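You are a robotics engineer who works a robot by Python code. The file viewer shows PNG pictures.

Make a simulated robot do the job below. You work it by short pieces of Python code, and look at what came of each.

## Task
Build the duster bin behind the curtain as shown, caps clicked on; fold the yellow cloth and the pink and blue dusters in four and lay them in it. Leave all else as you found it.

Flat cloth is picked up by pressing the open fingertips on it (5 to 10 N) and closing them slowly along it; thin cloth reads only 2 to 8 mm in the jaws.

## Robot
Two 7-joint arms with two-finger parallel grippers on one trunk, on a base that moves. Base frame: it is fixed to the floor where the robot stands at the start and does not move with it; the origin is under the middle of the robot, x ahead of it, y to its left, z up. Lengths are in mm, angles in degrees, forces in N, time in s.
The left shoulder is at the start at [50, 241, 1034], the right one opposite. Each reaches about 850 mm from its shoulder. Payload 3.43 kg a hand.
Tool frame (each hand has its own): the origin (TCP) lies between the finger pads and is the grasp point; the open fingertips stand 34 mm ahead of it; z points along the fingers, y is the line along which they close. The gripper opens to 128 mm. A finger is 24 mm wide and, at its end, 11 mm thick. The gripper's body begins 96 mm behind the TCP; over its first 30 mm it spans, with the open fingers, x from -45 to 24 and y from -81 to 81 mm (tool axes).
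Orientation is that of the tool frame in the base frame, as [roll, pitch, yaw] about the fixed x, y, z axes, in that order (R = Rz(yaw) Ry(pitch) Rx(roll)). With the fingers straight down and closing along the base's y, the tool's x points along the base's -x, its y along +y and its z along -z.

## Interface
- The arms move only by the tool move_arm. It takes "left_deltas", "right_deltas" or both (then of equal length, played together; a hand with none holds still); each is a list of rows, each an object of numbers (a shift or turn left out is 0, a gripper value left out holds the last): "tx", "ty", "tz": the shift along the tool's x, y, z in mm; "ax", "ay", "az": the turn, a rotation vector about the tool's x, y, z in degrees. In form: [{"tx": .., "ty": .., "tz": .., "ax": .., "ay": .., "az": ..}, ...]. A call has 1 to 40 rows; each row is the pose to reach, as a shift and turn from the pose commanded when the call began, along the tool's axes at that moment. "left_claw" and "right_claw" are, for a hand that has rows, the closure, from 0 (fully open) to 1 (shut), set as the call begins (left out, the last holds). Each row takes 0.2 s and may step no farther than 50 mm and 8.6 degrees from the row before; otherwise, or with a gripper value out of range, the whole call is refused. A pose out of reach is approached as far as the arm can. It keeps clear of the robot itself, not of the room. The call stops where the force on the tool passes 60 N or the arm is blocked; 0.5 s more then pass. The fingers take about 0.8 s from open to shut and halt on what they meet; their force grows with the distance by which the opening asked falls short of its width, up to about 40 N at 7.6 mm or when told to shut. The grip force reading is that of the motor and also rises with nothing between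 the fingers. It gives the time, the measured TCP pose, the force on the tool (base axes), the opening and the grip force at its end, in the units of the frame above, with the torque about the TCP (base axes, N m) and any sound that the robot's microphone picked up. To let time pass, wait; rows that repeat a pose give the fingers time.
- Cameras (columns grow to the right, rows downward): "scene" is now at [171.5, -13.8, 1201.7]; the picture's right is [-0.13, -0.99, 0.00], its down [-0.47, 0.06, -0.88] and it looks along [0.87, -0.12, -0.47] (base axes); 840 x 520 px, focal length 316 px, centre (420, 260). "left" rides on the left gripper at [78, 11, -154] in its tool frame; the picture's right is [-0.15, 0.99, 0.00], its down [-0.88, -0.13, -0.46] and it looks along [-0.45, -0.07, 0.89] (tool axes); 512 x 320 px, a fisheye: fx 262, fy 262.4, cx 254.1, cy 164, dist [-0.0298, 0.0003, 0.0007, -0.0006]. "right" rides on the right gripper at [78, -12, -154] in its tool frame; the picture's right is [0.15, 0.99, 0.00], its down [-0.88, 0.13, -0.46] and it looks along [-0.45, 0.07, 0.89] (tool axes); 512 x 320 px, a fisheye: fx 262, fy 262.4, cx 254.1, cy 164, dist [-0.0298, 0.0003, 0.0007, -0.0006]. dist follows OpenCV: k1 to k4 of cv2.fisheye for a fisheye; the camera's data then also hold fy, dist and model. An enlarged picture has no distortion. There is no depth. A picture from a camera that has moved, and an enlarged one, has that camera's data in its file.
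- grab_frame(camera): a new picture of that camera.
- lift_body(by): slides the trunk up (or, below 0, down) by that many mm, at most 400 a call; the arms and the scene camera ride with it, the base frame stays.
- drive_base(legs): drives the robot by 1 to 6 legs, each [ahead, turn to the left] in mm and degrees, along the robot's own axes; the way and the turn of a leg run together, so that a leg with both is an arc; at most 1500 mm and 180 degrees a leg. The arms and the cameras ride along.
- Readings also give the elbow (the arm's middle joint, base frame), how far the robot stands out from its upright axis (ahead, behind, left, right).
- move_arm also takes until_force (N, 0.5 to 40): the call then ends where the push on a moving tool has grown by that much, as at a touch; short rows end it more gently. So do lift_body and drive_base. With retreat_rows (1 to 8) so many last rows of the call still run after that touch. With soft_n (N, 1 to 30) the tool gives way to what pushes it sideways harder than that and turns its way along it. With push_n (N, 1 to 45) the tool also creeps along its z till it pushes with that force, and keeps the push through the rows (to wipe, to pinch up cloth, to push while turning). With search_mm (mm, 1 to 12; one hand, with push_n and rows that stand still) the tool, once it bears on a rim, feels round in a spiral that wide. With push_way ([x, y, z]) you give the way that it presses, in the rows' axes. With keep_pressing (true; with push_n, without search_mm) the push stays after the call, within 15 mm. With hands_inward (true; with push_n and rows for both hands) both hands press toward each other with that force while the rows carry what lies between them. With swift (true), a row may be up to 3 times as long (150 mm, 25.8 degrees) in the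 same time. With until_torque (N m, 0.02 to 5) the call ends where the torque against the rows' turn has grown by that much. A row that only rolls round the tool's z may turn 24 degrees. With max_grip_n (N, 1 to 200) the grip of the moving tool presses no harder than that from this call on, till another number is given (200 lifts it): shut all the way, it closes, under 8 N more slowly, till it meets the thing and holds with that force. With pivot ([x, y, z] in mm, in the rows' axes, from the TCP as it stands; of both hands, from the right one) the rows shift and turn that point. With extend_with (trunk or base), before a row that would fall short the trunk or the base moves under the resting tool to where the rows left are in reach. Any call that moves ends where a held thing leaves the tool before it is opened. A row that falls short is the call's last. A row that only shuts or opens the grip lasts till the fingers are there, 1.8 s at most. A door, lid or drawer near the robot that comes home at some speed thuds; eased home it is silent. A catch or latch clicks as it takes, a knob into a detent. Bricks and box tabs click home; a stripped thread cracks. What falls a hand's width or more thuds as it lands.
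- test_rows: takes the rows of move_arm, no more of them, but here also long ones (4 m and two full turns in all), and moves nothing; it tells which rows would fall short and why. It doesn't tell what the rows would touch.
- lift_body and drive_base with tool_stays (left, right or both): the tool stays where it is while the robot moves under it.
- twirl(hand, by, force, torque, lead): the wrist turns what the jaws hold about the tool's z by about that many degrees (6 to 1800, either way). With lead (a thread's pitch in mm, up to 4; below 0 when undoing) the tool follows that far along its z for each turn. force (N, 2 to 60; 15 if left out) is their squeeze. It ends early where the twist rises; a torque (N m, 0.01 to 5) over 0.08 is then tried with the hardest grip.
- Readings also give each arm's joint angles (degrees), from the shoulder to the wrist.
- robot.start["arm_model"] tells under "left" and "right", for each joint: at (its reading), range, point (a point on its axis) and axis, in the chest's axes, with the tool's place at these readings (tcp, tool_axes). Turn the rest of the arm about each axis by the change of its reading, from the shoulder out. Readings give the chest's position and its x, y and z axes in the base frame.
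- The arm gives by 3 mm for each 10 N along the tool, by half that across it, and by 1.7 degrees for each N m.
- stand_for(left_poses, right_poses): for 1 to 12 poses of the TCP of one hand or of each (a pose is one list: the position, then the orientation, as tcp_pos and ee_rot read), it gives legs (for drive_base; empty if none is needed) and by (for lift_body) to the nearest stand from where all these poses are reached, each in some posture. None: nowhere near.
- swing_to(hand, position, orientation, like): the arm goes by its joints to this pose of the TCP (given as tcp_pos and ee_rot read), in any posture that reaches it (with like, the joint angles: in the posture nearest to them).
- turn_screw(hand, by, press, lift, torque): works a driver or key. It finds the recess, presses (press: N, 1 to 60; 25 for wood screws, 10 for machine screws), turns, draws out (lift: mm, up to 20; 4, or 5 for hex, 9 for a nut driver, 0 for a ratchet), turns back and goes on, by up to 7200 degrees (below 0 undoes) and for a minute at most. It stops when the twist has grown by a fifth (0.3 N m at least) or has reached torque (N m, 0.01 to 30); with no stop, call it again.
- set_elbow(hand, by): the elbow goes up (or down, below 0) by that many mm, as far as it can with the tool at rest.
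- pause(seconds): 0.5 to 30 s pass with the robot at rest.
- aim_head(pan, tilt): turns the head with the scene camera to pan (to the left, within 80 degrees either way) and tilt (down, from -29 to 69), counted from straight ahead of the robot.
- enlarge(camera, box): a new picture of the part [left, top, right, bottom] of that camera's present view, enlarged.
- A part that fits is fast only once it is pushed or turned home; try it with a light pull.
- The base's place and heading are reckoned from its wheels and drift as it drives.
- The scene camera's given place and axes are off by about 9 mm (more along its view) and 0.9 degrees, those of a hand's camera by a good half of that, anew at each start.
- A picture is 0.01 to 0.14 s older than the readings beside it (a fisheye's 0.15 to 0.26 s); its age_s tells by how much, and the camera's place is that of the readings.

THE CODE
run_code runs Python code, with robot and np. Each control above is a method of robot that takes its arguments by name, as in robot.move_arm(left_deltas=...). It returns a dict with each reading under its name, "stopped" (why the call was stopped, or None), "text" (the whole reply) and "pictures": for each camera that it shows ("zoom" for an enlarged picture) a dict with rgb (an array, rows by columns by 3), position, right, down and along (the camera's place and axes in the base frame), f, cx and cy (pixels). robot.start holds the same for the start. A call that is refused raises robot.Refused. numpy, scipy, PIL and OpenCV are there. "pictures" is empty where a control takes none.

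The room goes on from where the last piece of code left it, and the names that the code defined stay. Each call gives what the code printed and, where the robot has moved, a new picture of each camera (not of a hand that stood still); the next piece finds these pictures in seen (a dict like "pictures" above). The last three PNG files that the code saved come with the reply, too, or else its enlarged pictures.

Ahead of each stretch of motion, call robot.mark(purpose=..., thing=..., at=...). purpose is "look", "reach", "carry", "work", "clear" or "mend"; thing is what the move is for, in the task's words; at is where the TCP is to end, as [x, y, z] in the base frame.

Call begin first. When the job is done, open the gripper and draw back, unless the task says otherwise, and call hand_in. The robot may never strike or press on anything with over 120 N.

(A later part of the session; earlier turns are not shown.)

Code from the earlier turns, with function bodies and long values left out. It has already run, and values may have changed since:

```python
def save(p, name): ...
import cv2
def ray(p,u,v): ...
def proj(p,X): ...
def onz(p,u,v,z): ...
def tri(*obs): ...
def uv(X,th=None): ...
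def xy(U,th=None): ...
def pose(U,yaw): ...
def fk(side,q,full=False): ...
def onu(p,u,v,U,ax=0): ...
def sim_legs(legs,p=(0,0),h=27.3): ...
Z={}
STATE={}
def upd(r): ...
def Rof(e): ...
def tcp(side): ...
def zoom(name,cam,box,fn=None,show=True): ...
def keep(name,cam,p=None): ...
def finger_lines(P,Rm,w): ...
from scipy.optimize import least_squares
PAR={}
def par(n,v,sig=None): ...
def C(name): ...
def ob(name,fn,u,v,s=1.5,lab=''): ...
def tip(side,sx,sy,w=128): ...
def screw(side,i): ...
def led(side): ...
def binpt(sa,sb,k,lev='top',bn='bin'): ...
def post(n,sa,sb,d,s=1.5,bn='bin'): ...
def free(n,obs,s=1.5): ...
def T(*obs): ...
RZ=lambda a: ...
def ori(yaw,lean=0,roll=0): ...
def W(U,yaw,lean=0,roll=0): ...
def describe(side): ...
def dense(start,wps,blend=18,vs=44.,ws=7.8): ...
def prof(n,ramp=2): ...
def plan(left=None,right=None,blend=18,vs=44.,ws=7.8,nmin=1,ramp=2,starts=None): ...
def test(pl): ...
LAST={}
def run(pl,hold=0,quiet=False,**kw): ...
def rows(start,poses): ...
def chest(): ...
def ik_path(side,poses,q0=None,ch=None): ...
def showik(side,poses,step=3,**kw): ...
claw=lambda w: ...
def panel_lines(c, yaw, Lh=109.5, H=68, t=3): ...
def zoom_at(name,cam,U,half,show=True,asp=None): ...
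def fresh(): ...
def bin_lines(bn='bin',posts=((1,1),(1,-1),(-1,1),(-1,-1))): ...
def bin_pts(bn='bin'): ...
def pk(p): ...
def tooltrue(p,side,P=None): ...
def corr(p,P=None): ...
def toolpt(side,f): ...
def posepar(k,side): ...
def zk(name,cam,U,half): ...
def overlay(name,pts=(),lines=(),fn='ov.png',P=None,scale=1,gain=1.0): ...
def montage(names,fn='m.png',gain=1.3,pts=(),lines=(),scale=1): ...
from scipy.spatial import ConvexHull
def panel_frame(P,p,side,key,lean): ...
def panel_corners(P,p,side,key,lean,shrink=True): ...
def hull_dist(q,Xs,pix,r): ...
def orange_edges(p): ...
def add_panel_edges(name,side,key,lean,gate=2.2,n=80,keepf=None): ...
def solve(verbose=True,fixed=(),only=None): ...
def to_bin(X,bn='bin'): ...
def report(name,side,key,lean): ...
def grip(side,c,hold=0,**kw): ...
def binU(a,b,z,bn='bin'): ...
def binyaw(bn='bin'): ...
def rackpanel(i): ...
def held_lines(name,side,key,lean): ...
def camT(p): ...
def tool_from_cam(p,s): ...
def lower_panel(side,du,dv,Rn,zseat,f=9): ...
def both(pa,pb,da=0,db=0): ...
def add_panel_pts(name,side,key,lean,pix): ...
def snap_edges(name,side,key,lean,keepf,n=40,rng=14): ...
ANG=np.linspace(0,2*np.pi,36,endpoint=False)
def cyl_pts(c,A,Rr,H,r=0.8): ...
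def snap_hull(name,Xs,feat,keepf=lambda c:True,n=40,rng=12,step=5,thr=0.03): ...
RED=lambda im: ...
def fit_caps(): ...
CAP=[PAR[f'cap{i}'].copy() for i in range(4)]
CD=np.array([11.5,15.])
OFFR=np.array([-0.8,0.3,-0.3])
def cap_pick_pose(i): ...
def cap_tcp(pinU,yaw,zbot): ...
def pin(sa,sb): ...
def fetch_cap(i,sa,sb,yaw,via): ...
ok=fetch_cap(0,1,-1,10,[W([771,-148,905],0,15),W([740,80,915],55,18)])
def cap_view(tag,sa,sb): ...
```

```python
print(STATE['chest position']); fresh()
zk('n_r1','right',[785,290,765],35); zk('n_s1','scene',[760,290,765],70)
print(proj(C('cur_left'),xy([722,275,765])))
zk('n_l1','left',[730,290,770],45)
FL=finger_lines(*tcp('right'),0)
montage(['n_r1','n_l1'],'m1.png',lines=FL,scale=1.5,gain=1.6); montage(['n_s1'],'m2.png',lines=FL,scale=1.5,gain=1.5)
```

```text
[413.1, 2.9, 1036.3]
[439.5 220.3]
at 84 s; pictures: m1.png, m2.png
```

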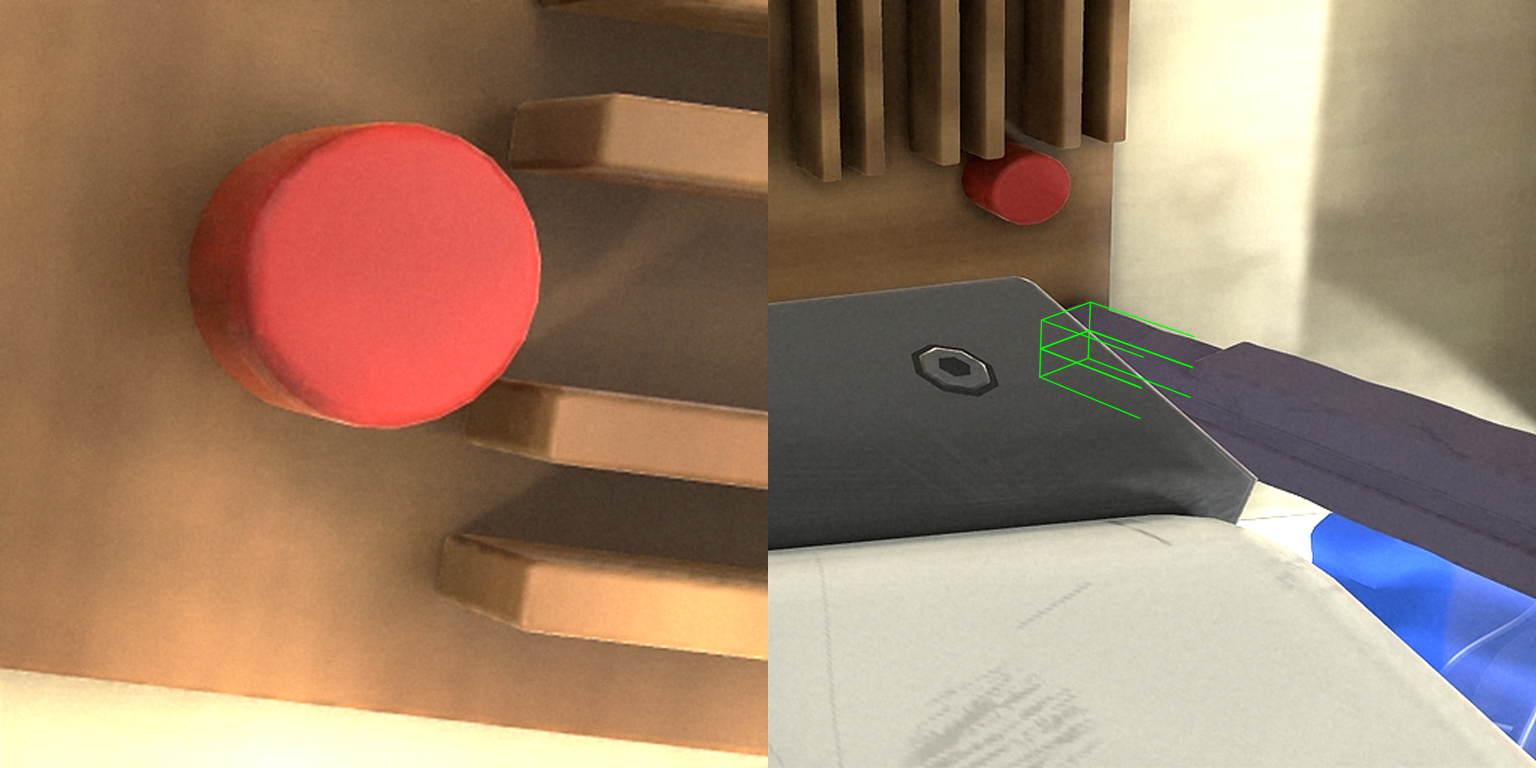

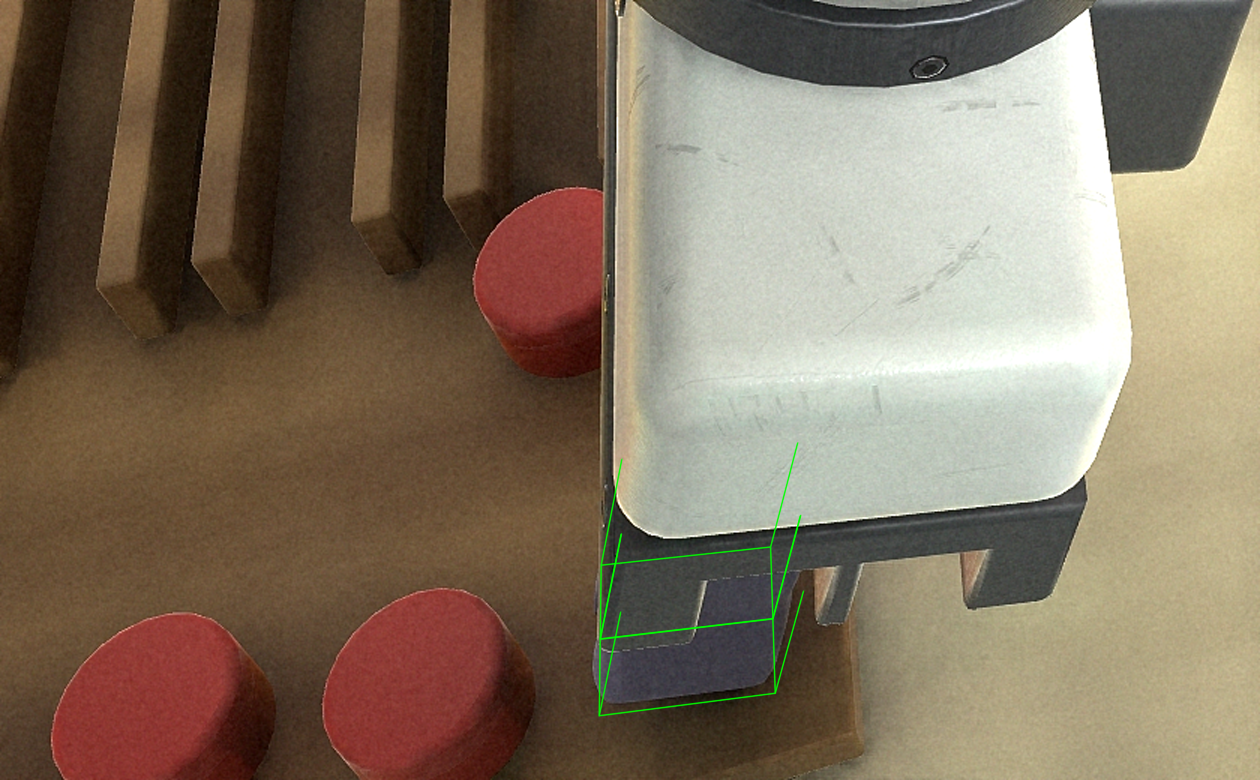

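```python
zk('n_r2','right',[725,345,765],60)
def fit_cap(c0,names,rng=14,Rr=12.1,H=15.8,A=np.eye(3),keep={}):
    c=np.array(c0,float)
    for it in range(3):
        obs=[(C(n_),snap_hull(n_,cyl_pts(c,A,Rr,H,0),RED,rng=rng if it==0 else 6,step=4,thr=0.02,keepf=keep.get(n_,lambda c:True))) for n_ in names]
        f=lambda x: np.concatenate([hull_dist(q,cyl_pts(np.array([x[0],x[1],c[2]]),A,Rr,H),pix,0.8)/0.25 for q,pix in obs])
        s=least_squares(f,c[:2],loss='cauchy'); c[:2]=s.x
    return c,round(float(np.median(np.abs(s.fun))),2)
c0=onz(C('n_r1'),395/1.5,276/1.5,772.8); print(uv(c0))
for nm in (['n_r1'],['n_l1'],['n_s1']):
    c_,e=fit_cap(c0,nm,keep={'n_s1':lambda c:c[0]<395}); print(nm,uv(c_),e)
CAP[0]=fit_cap(c0,['n_r1'])[0]
for i in (1,2,3):
    c_,e=fit_cap(CAP[i],['n_r2'],rng=8); print(i,uv(CAP[i]),uv(c_),e)
montage(['n_r2'],'m1.png',pts=[X for c_ in CAP for X in cyl_pts(c_,np.eye(3),12.1,15.8,0)[::3]],scale=1.5,gain=1.6)
U=uv(CAP[1])*[1,1,0]+[0,0,791.5]
pl=plan(right=[W([722,280,825],90,15),W(U+[0,0,28],90,0),W(U,90,0)],blend=6); test(pl); o=showik('right',pl['right'])
```

```text
[783.  300.3 772.8]
['n_r1'] [782.8 300.4 772.8] 1.16
['n_l1'] [783.9 302.1 772.8] 0.48
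['n_s1'] [783.  301.  772.8] 0.39
1 [721.7 318.3 772.9] [721.8 318.  772.9] 0.6
2 [728.3 354.7 772.9] [728.6 354.4 772.9] 0.36
3 [732.7 396.9 772.9] [732.7 396.  772.9] 0.43
6 rows: every row is in reach
0 tcp [722. 275. 807.] q [ 98.  12. -98. 106. -86.  63.   2.] elb [ 714.  -96. 1074.] wr [ 722.  201. 1031.] err 0.0
3 tcp [722. 313. 820.] q [102.  -7. -98.  87. -77.  79.   1.] elb [ 709.    8. 1099.] wr [ 722.  305. 1056.] err 0.0
5 tcp [722. 318. 792.] q [ 100.  -10. -101.   84.  -79.   78.    1.] elb [ 709.   23. 1085.] wr [ 722.  318. 1028.] err 0.0
at 84 s; pictures: scene, m1.png
```

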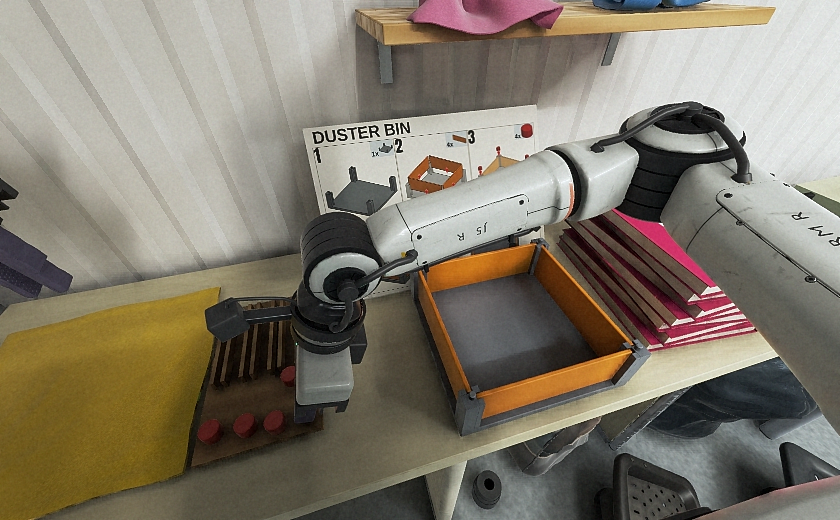

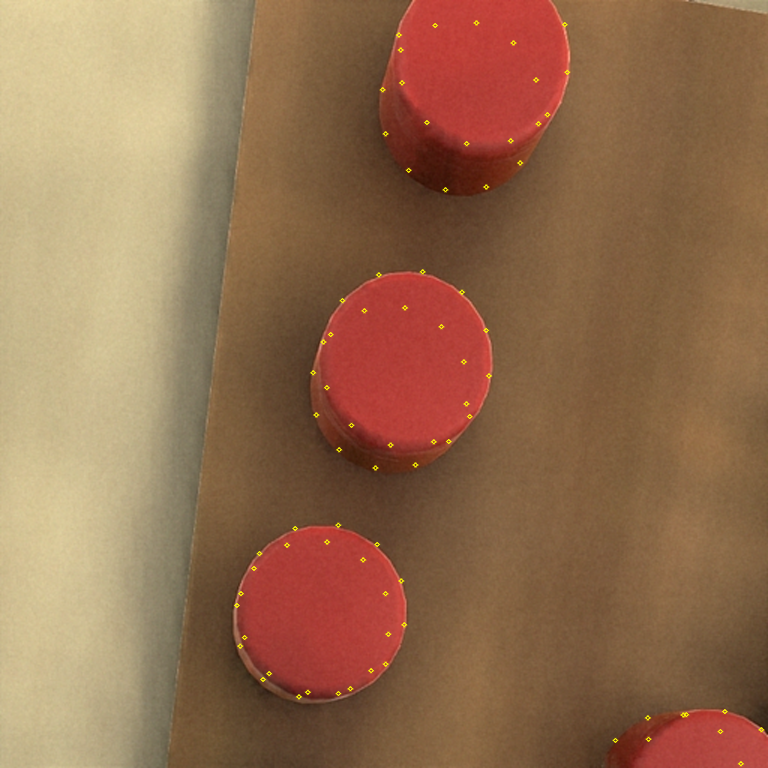

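```python
U=uv(CAP[1])*[1,1,0]+[0,0,791.8]+np.array([-0.2,0,-0.3])
robot.mark(purpose='mend', thing='cap (second try, upright hand)', at=list(xy(U)))
r=run(plan(right=[W([722,276,822],90,15),W(U+[0,-3,30],90,0),W(U+[0,0,20],90,0)],blend=6,vs=30),right_claw=claw(38))
r=run(plan(right=[W(U,90,0)],vs=12),until_force=7)
if not r['stopped']:
    grip('right',1.0,hold=1,max_grip_n=7)
fresh(); zk('o_r1','right',uv(CAP[1]),35)
montage(['o_r1'],'m1.png',lines=finger_lines(*tcp('right'),STATE['right_gripper_width']),scale=1.5,gain=1.6)
```

```text
t 85.8 n 5 stopped: None ["right joints allow a turn about the tool's z of: [170.0, -170.0]"]
   right uv=[721.1 318.3 811. ] yaw=90.2 lean=0.2 roll=0.1 F=[ 1.  -0.7  2.1] M=[0.0, 0.08, 0.18] w=38.0 g=0.1 elbow=[ 707.6   21.4 1094. ] q=[101.7, -9.6, -99.4, 84.4, -77.1, 79.9, 0.8]
t 87.1 n 4 stopped: None ["right joints allow a turn about the tool's z of: [170.0, -170.0]"]
   right uv=[721.4 318.2 792. ] yaw=89.8 lean=-0.1 roll=-0.1 F=[0.6 0.4 3.5] M=[-0.25, 0.07, 0.14] w=38.0 g=0.1 elbow=[ 708.5   24.1 1085. ] q=[100.1, -10.2, -101.2, 84.2, -78.7, 78.4, 1.6]
t 88.9 n 2 stopped: None ['left_mean force: [-0.95, -0.77, -1.22]', 'right_mean force: [0.95, 0.44, 2.1]', "right joints allow a turn about the tool's z of: [170.0, -170.0]"]
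   right uv=[721.2 318.2 792. ] yaw=89.8 lean=-0.1 roll=-0.0 F=[0.8 0.6 1.7] M=[-0.2, 0.16, 0.13] w=24.8 g=6.3 elbow=[ 708.5   24.1 1085. ] q=[100.1, -10.2, -101.2, 84.2, -78.6, 78.4, 1.6]
at 89 s; pictures: scene, right, m1.png
```

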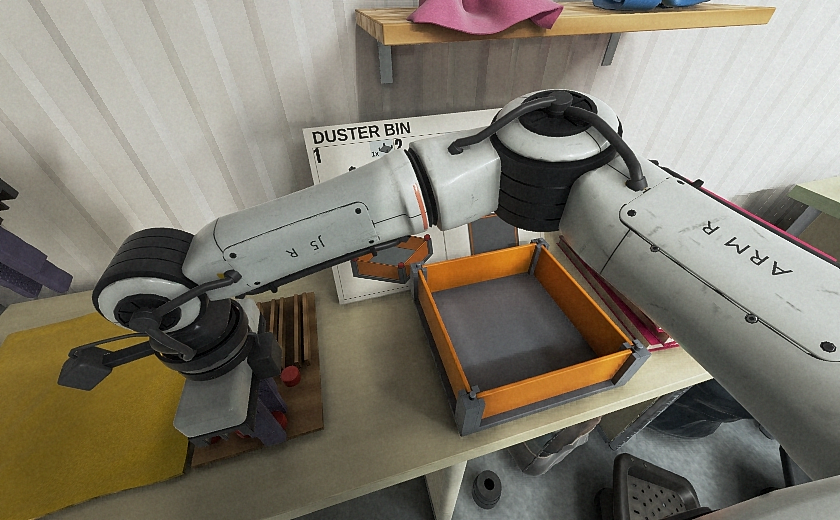

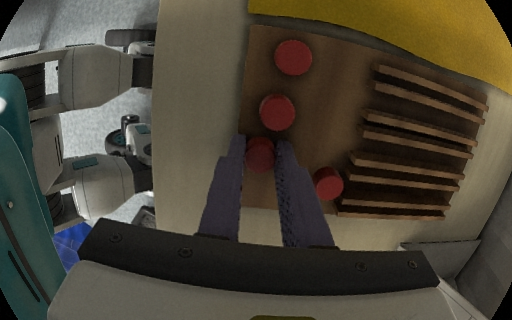

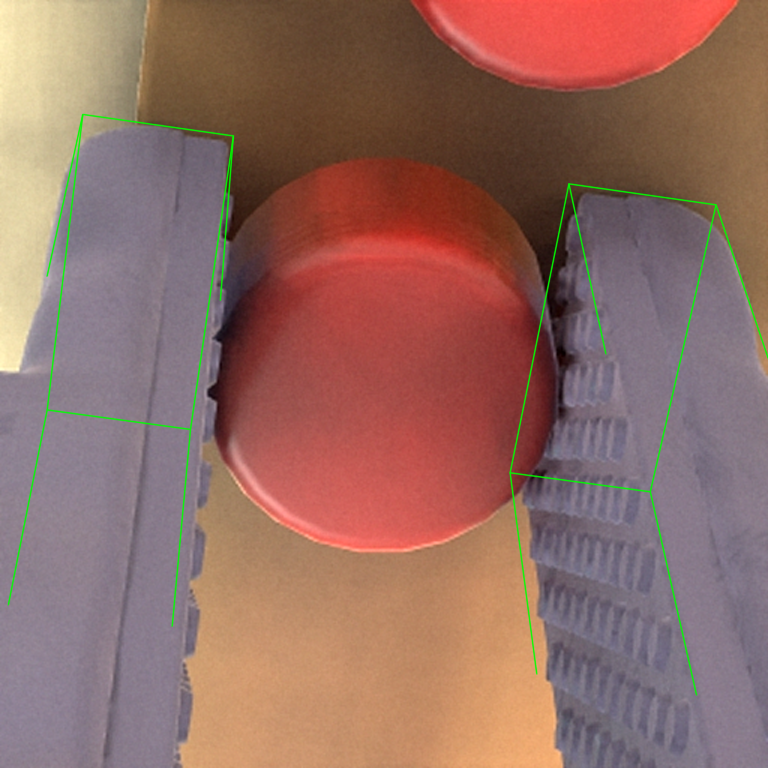

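```python
def cap_in_hand(name,i,side='right'):
    # fit the cap's place in the tool frame from the hand camera while it still stands on the board
    c_,e=fit_cap(CAP[i],[name],rng=16,keep={name:lambda c:abs(c[0]-256)<85})
    T1,R1=tooltrue(Z[name],side); LAST['caploc']=(R1.T@(c_-T1),R1.T); print('cap top in tool',LAST['caploc'][0].round(2).tolist(),e)
cap_in_hand('o_r1',1)
def cap_target(sa,sb,yaw,lean,zbot):
    loc,A=LAST['caploc']; Rn=ori(yaw,lean); b=loc+A@[0,0,-15.8]; pU=pin(sa,sb)
    return uv(xy([pU[0],pU[1],zbot])-Rn@b-PAR['off_right'])
def carry_cap(sa,sb,yaw0,yaw,lean):
    U=uv(tcp('right')[0]); tgt=cap_target(sa,sb,yaw,lean,843)
    robot.mark(purpose='carry', thing='cap to its post', at=list(xy(tgt-[0,0,12])))
    mid=(U+tgt)/2; mid[2]=905; mid[0]=min(mid[0],790)
    return run(plan(right=[W(U+[0,-10,100],yaw0,lean),W(mid,(yaw0+yaw)/2,lean),W(tgt+[0,0,24],yaw,lean),W(tgt,yaw,lean)],blend=14))
def cap_view(tag,sa,sb):
    fresh()
    for s in('left','right'): posepar(tag,s)
    pU=pin(sa,sb); zk(tag+'_s','scene',pU+[0,0,5],70); zk(tag+'_r','right',pU+[0,0,5],42)
    loc,A=LAST['caploc']
    T1,R1=tooltrue(Z[tag+'_r'],'right'); X=cyl_pts(T1+R1@loc,R1@A,12.1,15.8,0)
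    montage([tag+'_s'],'m1.png',pts=list(X[::2])+bin_pts(),scale=1.5); montage([tag+'_r'],'m2.png',pts=list(X[::2])+bin_pts(),scale=2,gain=1.5)
    print('cap bottom centre',uv(T1+R1@loc+R1@A@[0,0,-15.8]),'pin',pU)
r=carry_cap(-1,-1,90,75,0)
cap_view('p',-1,-1)
```

```text
cap top in tool [-0.3, -0.34, 19.42] 0.83
t 92.6 n 16 stopped: None ["right joints allow a turn about the tool's z of: [200.0, -140.0]"]
   right uv=[ 657.2 -150.3  877. ] yaw=75.1 lean=-0.0 roll=-0.1 F=[-0.8 -0.3  2.4] M=[-0.02, -0.2, 0.27] w=24.8 g=6.6 elbow=[ 444.8 -353.7 1049. ] q=[109.3, 85.9, -92.1, 133.2, -77.1, 101.4, -27.4]
cap bottom centre [ 657.5 -150.7  842.1] pin [ 657.1 -150.4  838.3]
at 93 s; pictures: scene, right, m1.png, m2.png
```

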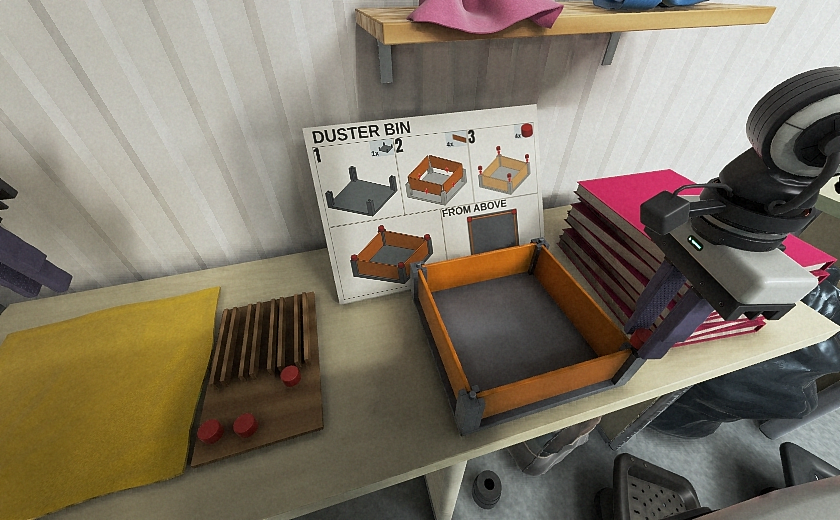

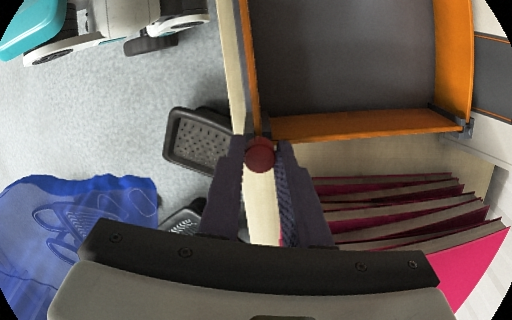

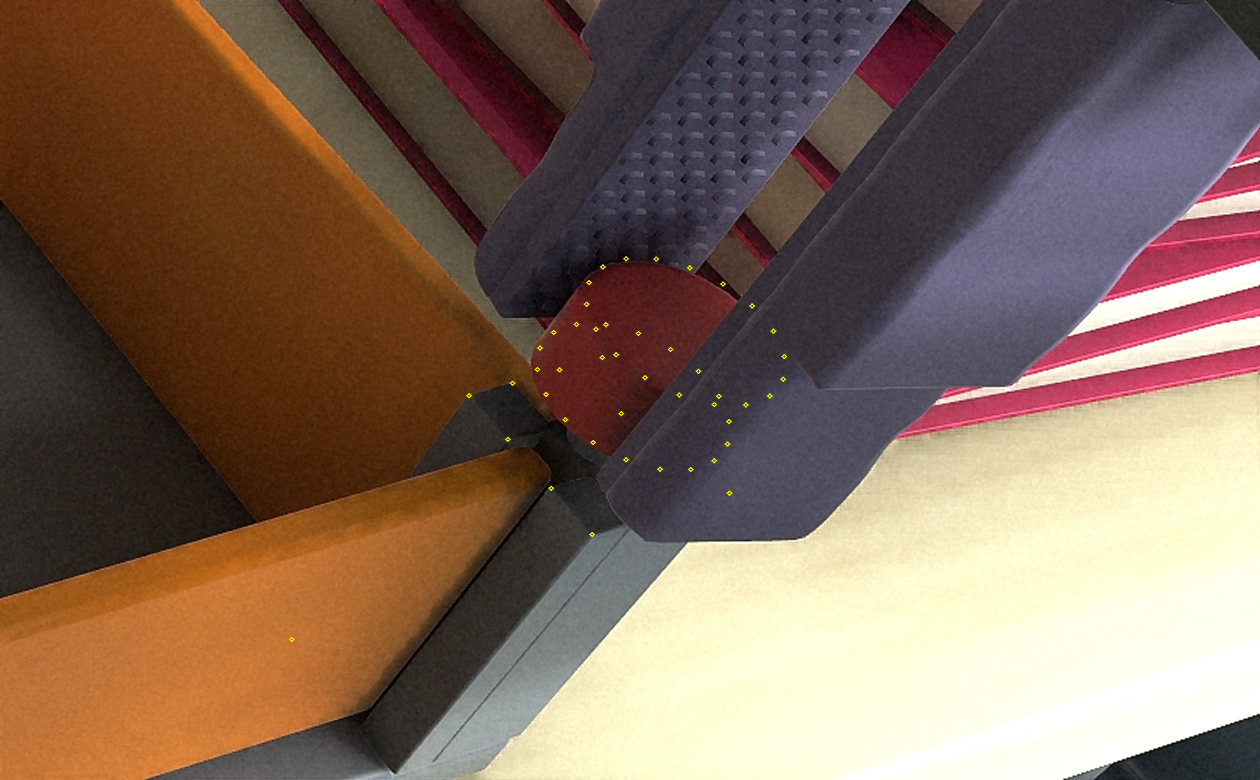

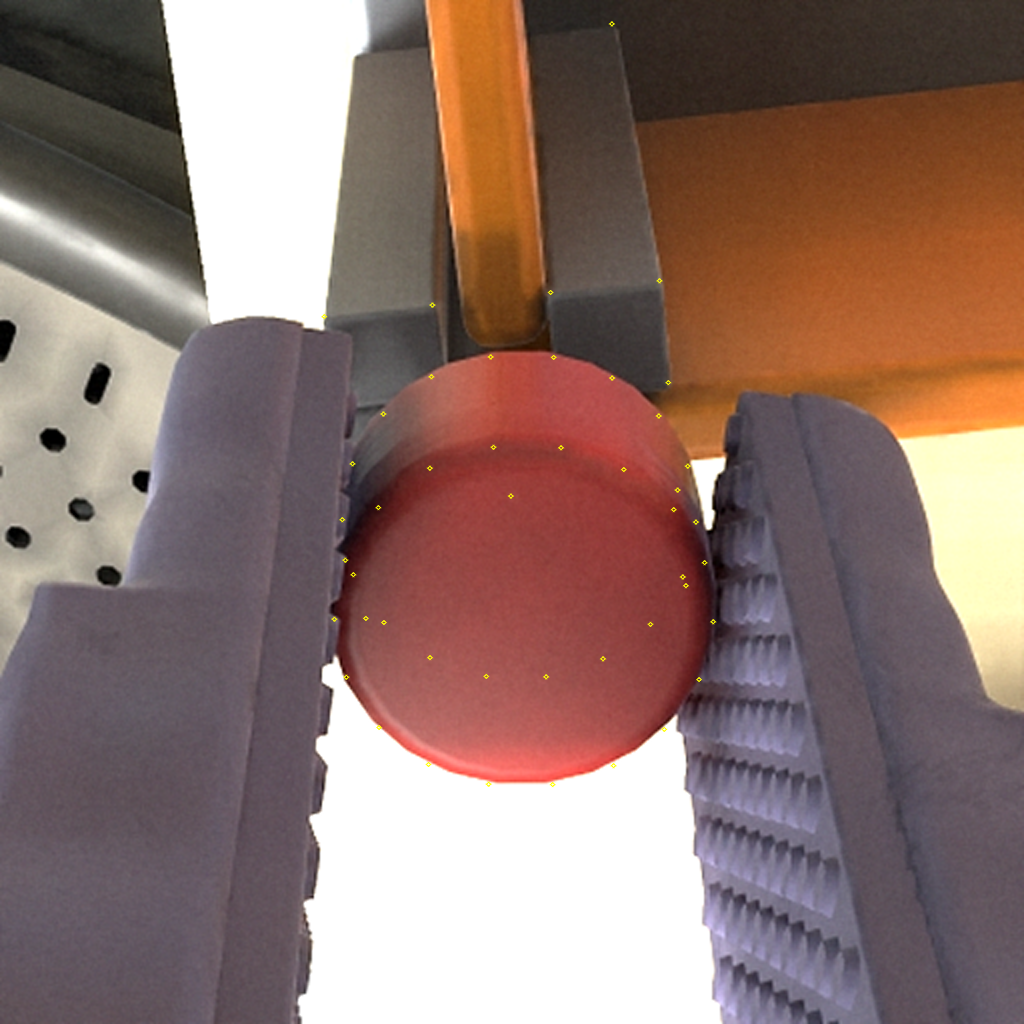

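```python
robot.mark(purpose='work', thing='set the cap on the front right pin and press it home', at=list(xy([656.8,-150.7,865])))
U=uv(tcp('right')[0]); Rn=ori(75,0)
r=run({'right':[(xy(U+[-0.4,-0.4,-d]),Rn) for d in [1,2,3,4,5,6,7,8,9,10,11,12,13]]},until_force=6)
print(U[2]-uv(tcp('right')[0])[2])
cap_view('q',-1,-1)
```

```text
t 95.9 n 13 stopped: stopped in row 13 (right hand): the force on the tool changed by as much as was asked; the commanded pose now lies on the row's line, as far along as the tool got ["right joints allow a turn about the tool's z of: [200.0, -140.0]", "stopped in row 13 (right hand): the force on the tool changed by as much as was asked; the commanded pose now lies on the row's line, as far along as the tool got"]
   right uv=[ 656.9 -150.3  866.8] yaw=75.1 lean=-0.0 roll=-0.1 F=[-1.1 -0.3  2. ] M=[-0.3, -0.18, 0.2] w=24.8 g=6.4 elbow=[ 443.1 -354.6 1047. ] q=[107.9, 86.4, -92.8, 133.8, -78.8, 100.0, -27.6]
10.200000000000045
cap bottom centre [ 657.3 -150.7  831.9] pin [ 657.1 -150.4  838.3]
at 96 s; pictures: scene, right, m1.png, m2.png
```

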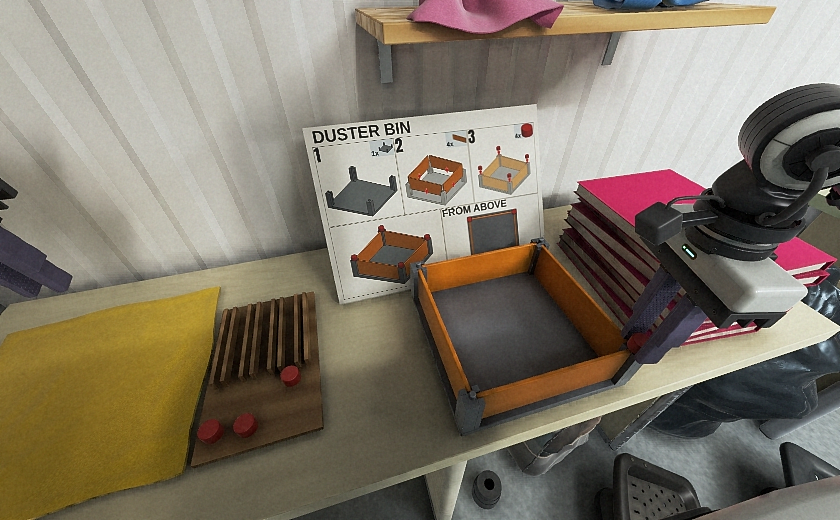

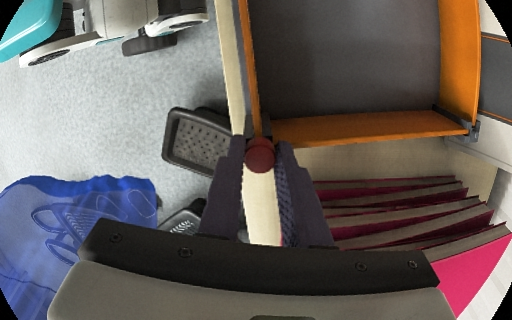

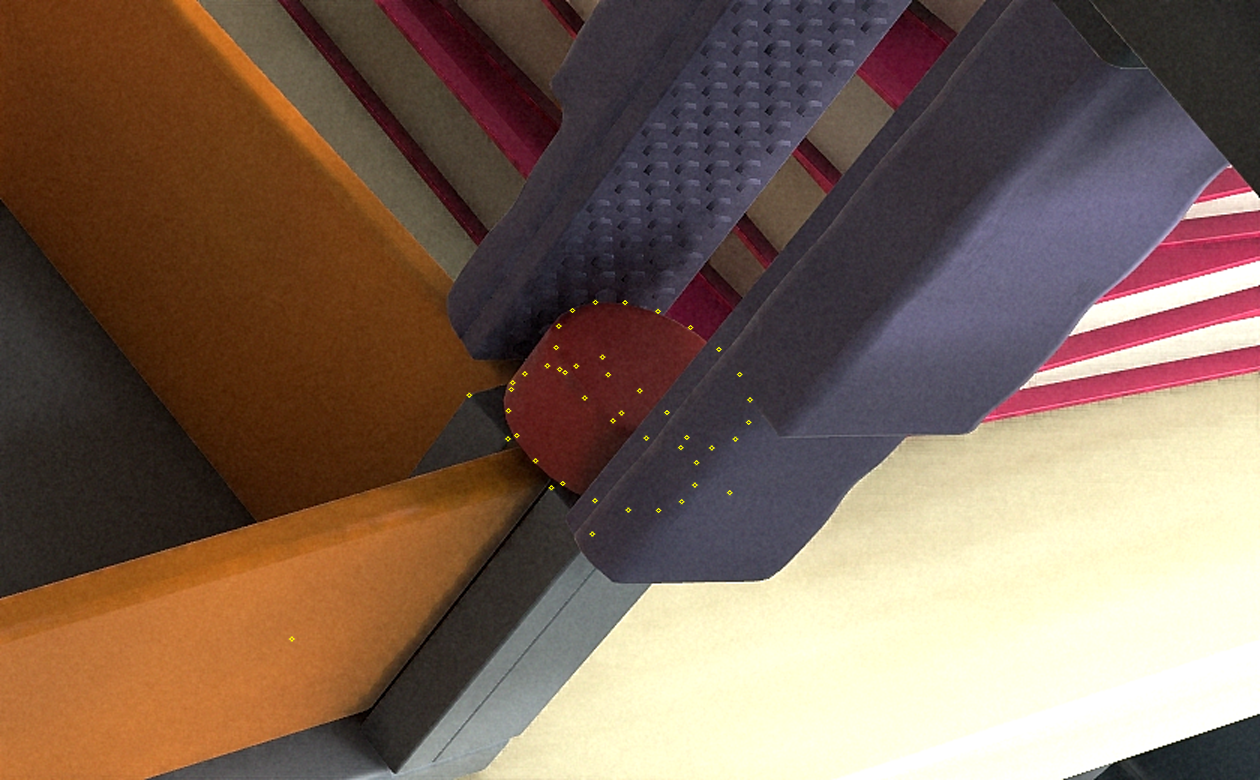

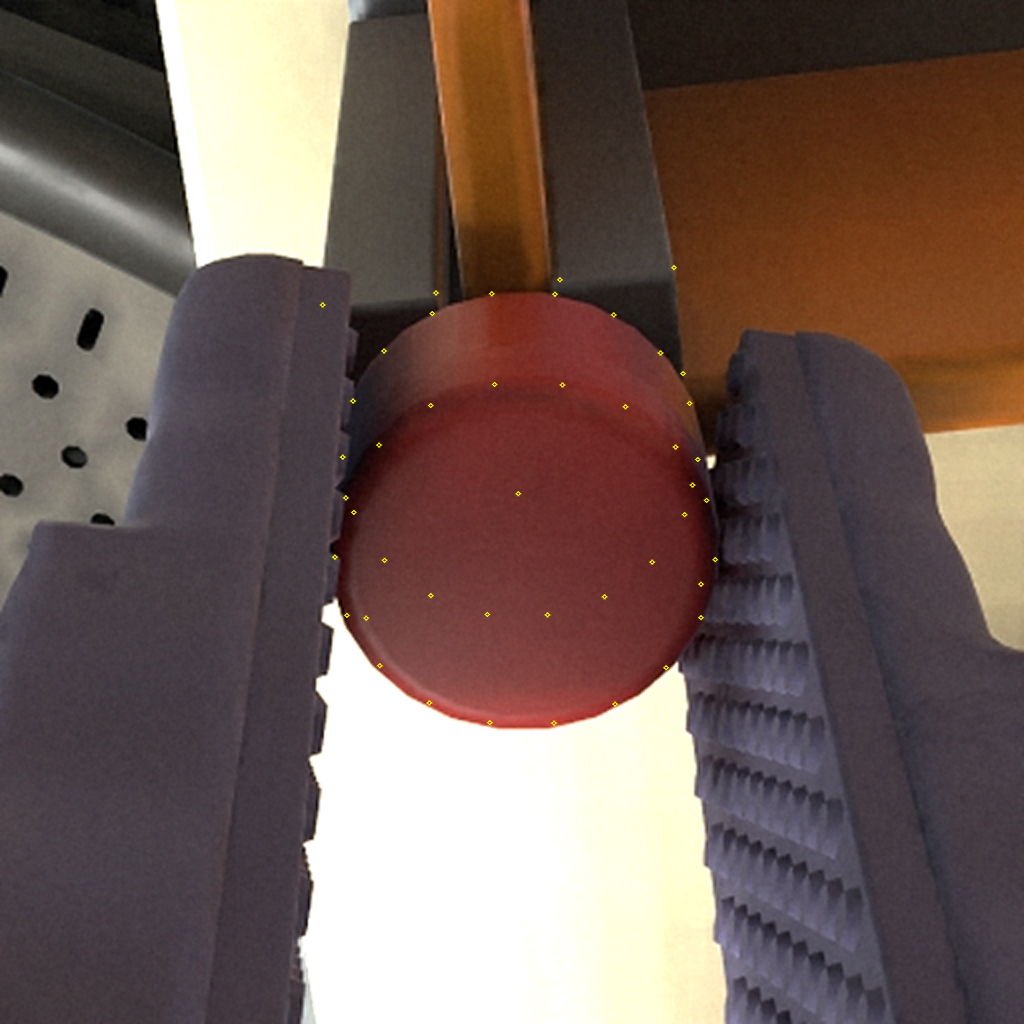

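```python
grip('right',1.0,max_grip_n=28)
U=uv(tcp('right')[0])
r=run({'right':[(xy(U+[0,0,-d]),Rn) for d in [2,4,6,8,9]]},until_force=28)
print(r['text'][-600:]); print([k for k in r if k not in STATE or k not in robot.start])
```

```text
t 96.9 n 1 stopped: None ['left_mean force: [-0.21, -0.21, -1.79]', 'right_mean force: [-1.0, 0.2, 2.03]', "right joints allow a turn about the tool's z of: [200.0, -140.0]"]
   right uv=[ 656.9 -150.3  866.8] yaw=75.1 lean=-0.0 roll=-0.1 F=[-1.  -0.4  1.8] M=[-0.27, -0.18, 0.21] w=24.1 g=22.0 elbow=[ 443.1 -354.6 1047. ] q=[107.8, 86.4, -92.8, 133.8, -78.8, 100.0, -27.6]
t 98.1 n 5 stopped: None ["right joints allow a turn about the tool's z of: [200.0, -140.0]"]
   right uv=[ 657.  -150.2  866. ] yaw=75.1 lean=-0.1 roll=-0.3 F=[-2.  -0.9 23.5] M=[-0.31, 0.24, 0.33] w=24.1 g=22.5 elbow=[ 442.6 -353.7 1047. ] q=[107.4, 86.4, -92.7, 133.8, -79.2, 99.7, -27.8]
ight_ee_rot: [179.7, 0.1, 47.1]
right_force: [-2.2, 0.1, 23.5]
right_moment: [-0.16, 0.36, 0.33]
right_gripper_width: 24.1
right_grip_force: 22.5
right_joint angles: [107.4, 86.4, -92.7, 133.8, -79.2, 99.7, -27.8]
right_elbow: [225.0, -520.0, 1047.0]
right joints allow a turn about the tool's z of: [200.0, -140.0]
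trunk travel left (down, up): [-207.0, 194.0]
robot x, y, heading: [411.8, 3.6, -28.9]
stands out: [580.0, 280.0, 560.0, 610.0]
chest position: [412.7, 4.0, 1035.8]
chest axes: [[0.8757, -0.4829, 0.0012], [0.4829, 0.8757, -0.001], [-0.0005, 0.0015, 1.0]]
head pan, tilt: [-15.1, 42.1]
['text', "right joints allow a turn about the tool's z of", 'pictures']
at 98 s; pictures: scene
```

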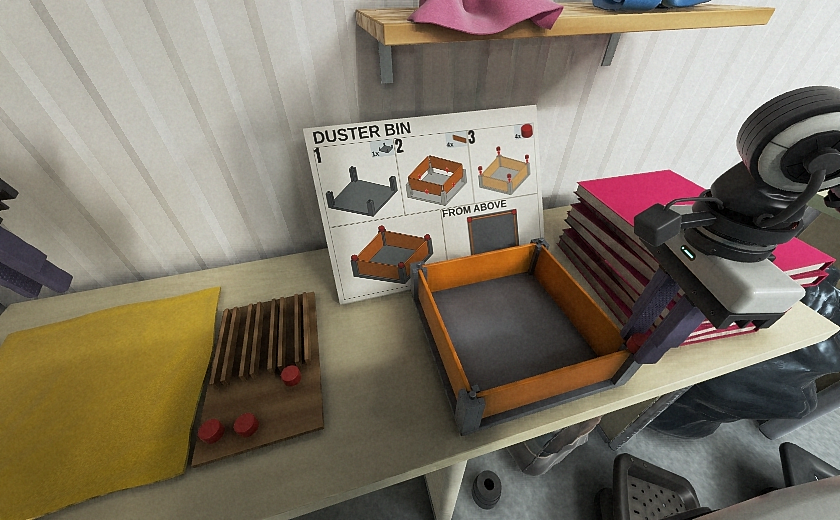

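```python
def dz(side,ds,**kw):
    P,Rm=tcp(side); return run({side:[(P+[0,0,d],Rm) for d in ds]},**kw)
r=dz('right',[-1,-3,-5,-7],max_grip_n=40,right_claw=1.0)
cap_view('r',-1,-1)
```

```text
t 99.1 n 4 stopped: None ["right joints allow a turn about the tool's z of: [200.0, -140.0]"]
   right uv=[ 657.1 -150.2  865.9] yaw=75.2 lean=-0.1 roll=-0.0 F=[-3.6 -2.8 41.1] M=[-0.17, 0.47, 0.29] w=23.8 g=38.7 elbow=[ 444.  -354.1 1047. ] q=[107.0, 86.2, -92.6, 133.4, -79.1, 99.7, -28.0]
cap bottom centre [ 657.4 -150.6  831. ] pin [ 657.1 -150.4  838.3]
at 99 s; pictures: scene, m1.png, m2.png
```

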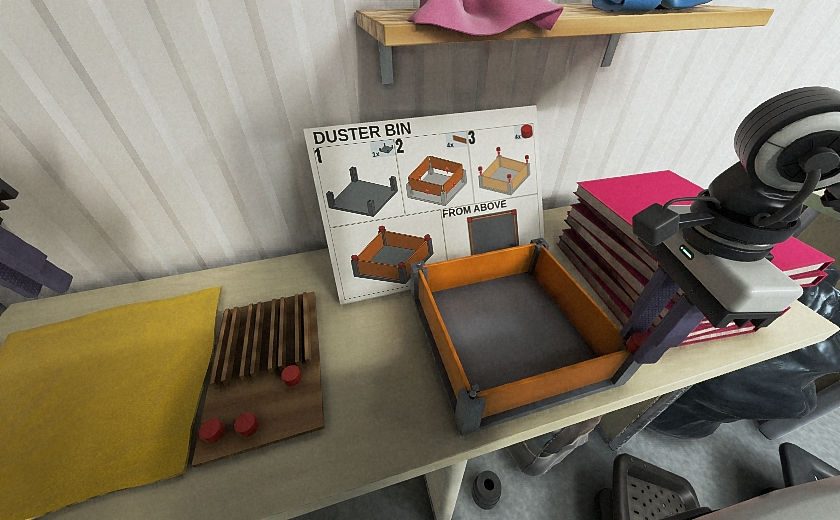

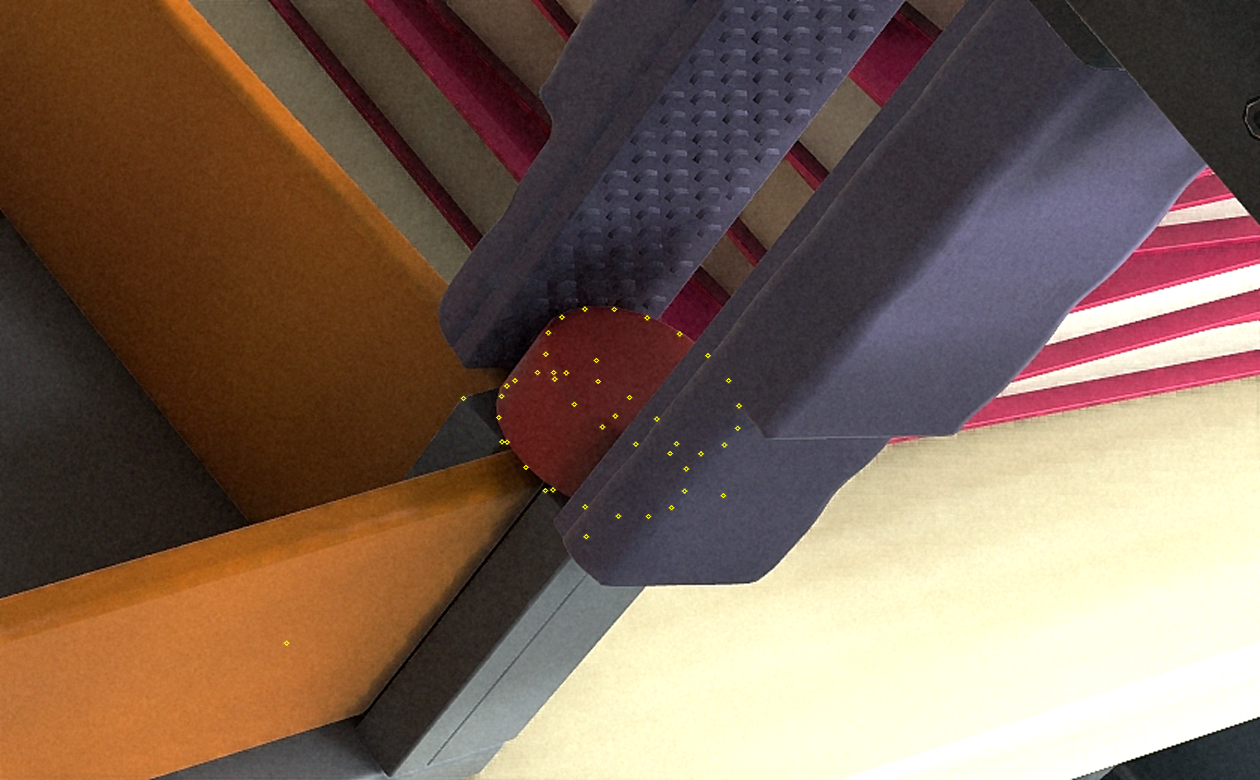

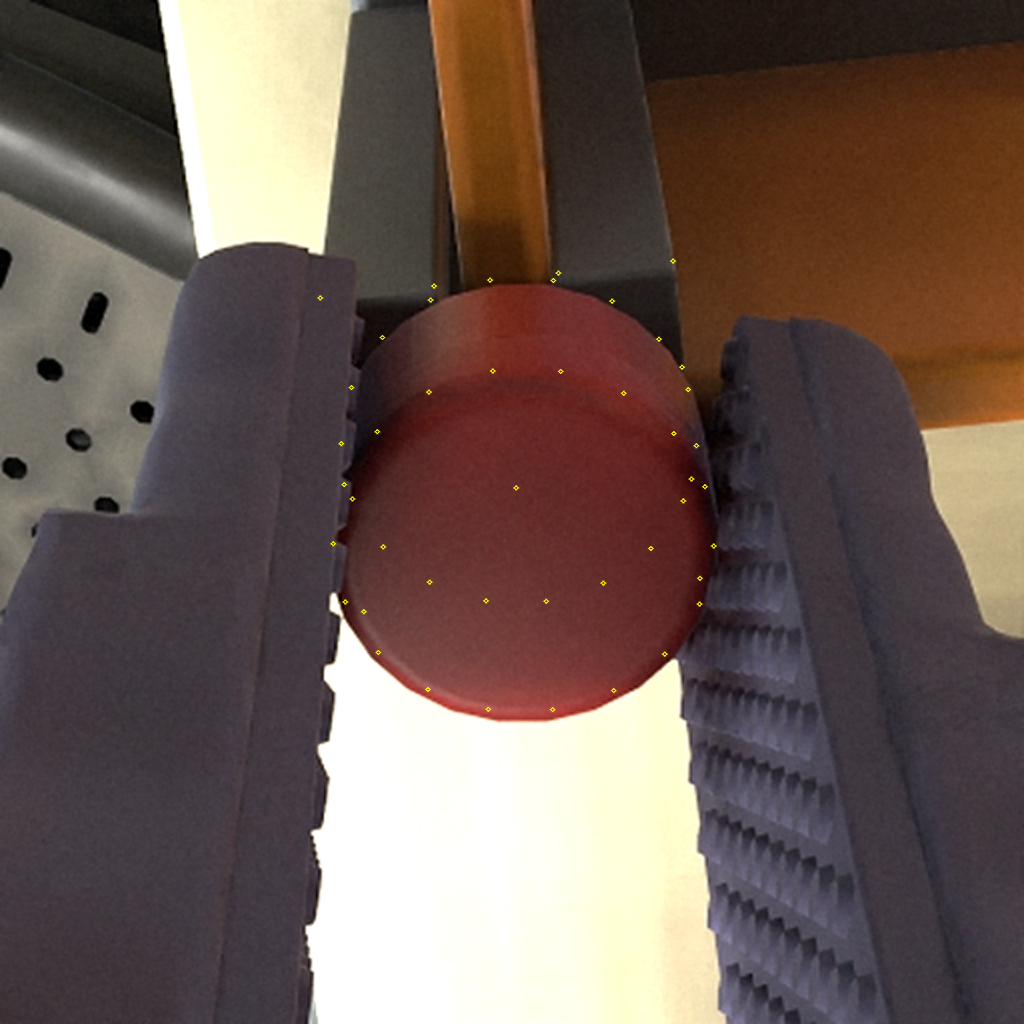

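```python
r=dz('right',[-1.5,-3,-4,-4])
print(r['text'])
```

```text
t 100.0 n 4 stopped: None ["right joints allow a turn about the tool's z of: [200.0, -140.0]"]
   right uv=[ 657.1 -150.2  865.9] yaw=75.2 lean=-0.2 roll=-0.0 F=[-4.8 -3.2 50.1] M=[-0.22, 0.58, 0.28] w=23.8 g=38.8 elbow=[ 444.  -354.1 1047. ] q=[106.9, 86.2, -92.5, 133.3, -79.2, 99.7, -28.1]
t: 100.0
left_tcp_pos: [1056.1, 75.6, 936.4]
left_ee_rot: [-179.9, -14.9, -27.9]
left_force: [-0.2, -0.1, -1.8]
left_moment: [0.04, -0.12, 0.1]
left_gripper_width: 20.5
left_grip_force: 0.1
left_joint angles: [130.5, 57.2, -123.1, 90.6, -76.7, 79.3, 29.1]
left_elbow: [822.0, 340.0, 1146.0]
right_tcp_pos: [509.9, -440.8, 865.9]
right_ee_rot: [180.0, 0.2, 47.2]
right_force: [-5.7, -0.6, 50.1]
right_moment: [0.08, 0.61, 0.28]
right_gripper_width: 23.8
right_grip_force: 38.8
right_joint angles: [106.9, 86.2, -92.5, 133.3, -79.2, 99.7, -28.1]
right_elbow: [226.0, -521.0, 1047.0]
right joints allow a turn about the tool's z of: [200.0, -140.0]
trunk travel left (down, up): [-207.0, 194.0]
robot x, y, heading: [411.8, 3.6, -28.9]
stands out: [580.0, 280.0, 560.0, 610.0]
chest position: [412.1, 5.4, 1035.8]
chest axes: [[0.8757, -0.4829, 0.0028], [0.4829, 0.8757, -0.0024], [-0.0013, 0.0034, 1.0]]
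head pan, tilt: [-15.1, 42.0]
at 100 s; pictures: scene
```

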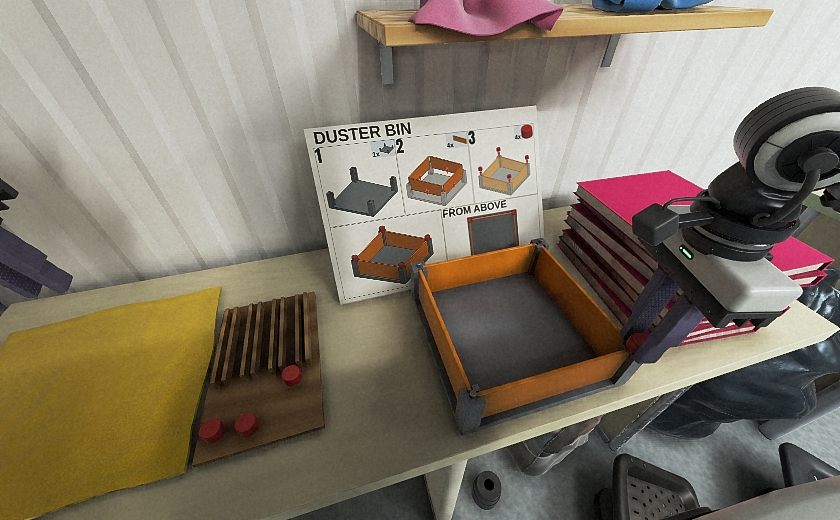

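```python
r=dz('right',[6,12,17,20,22,23.5,23.5,23.5])
cap_view('s',-1,-1)
```

```text
t 101.7 n 8 stopped: None ['left_mean force: [1.36, 0.13, -2.39]', 'right_mean force: [-1.54, -0.31, 0.22]', "right joints allow a turn about the tool's z of: [200.0, -140.0]"]
   right uv=[ 657.  -150.2  870.7] yaw=75.2 lean=0.0 roll=0.2 F=[-1.  -0.5  0.6] M=[-0.05, -0.24, 0.07] w=23.8 g=39.0 elbow=[ 444.8 -353.7 1047. ] q=[107.2, 86.0, -91.4, 133.3, -77.9, 100.8, -27.6]
cap bottom centre [ 657.2 -150.5  835.8] pin [ 657.1 -150.4  838.3]
at 102 s; pictures: scene, right, m1.png, m2.png
```

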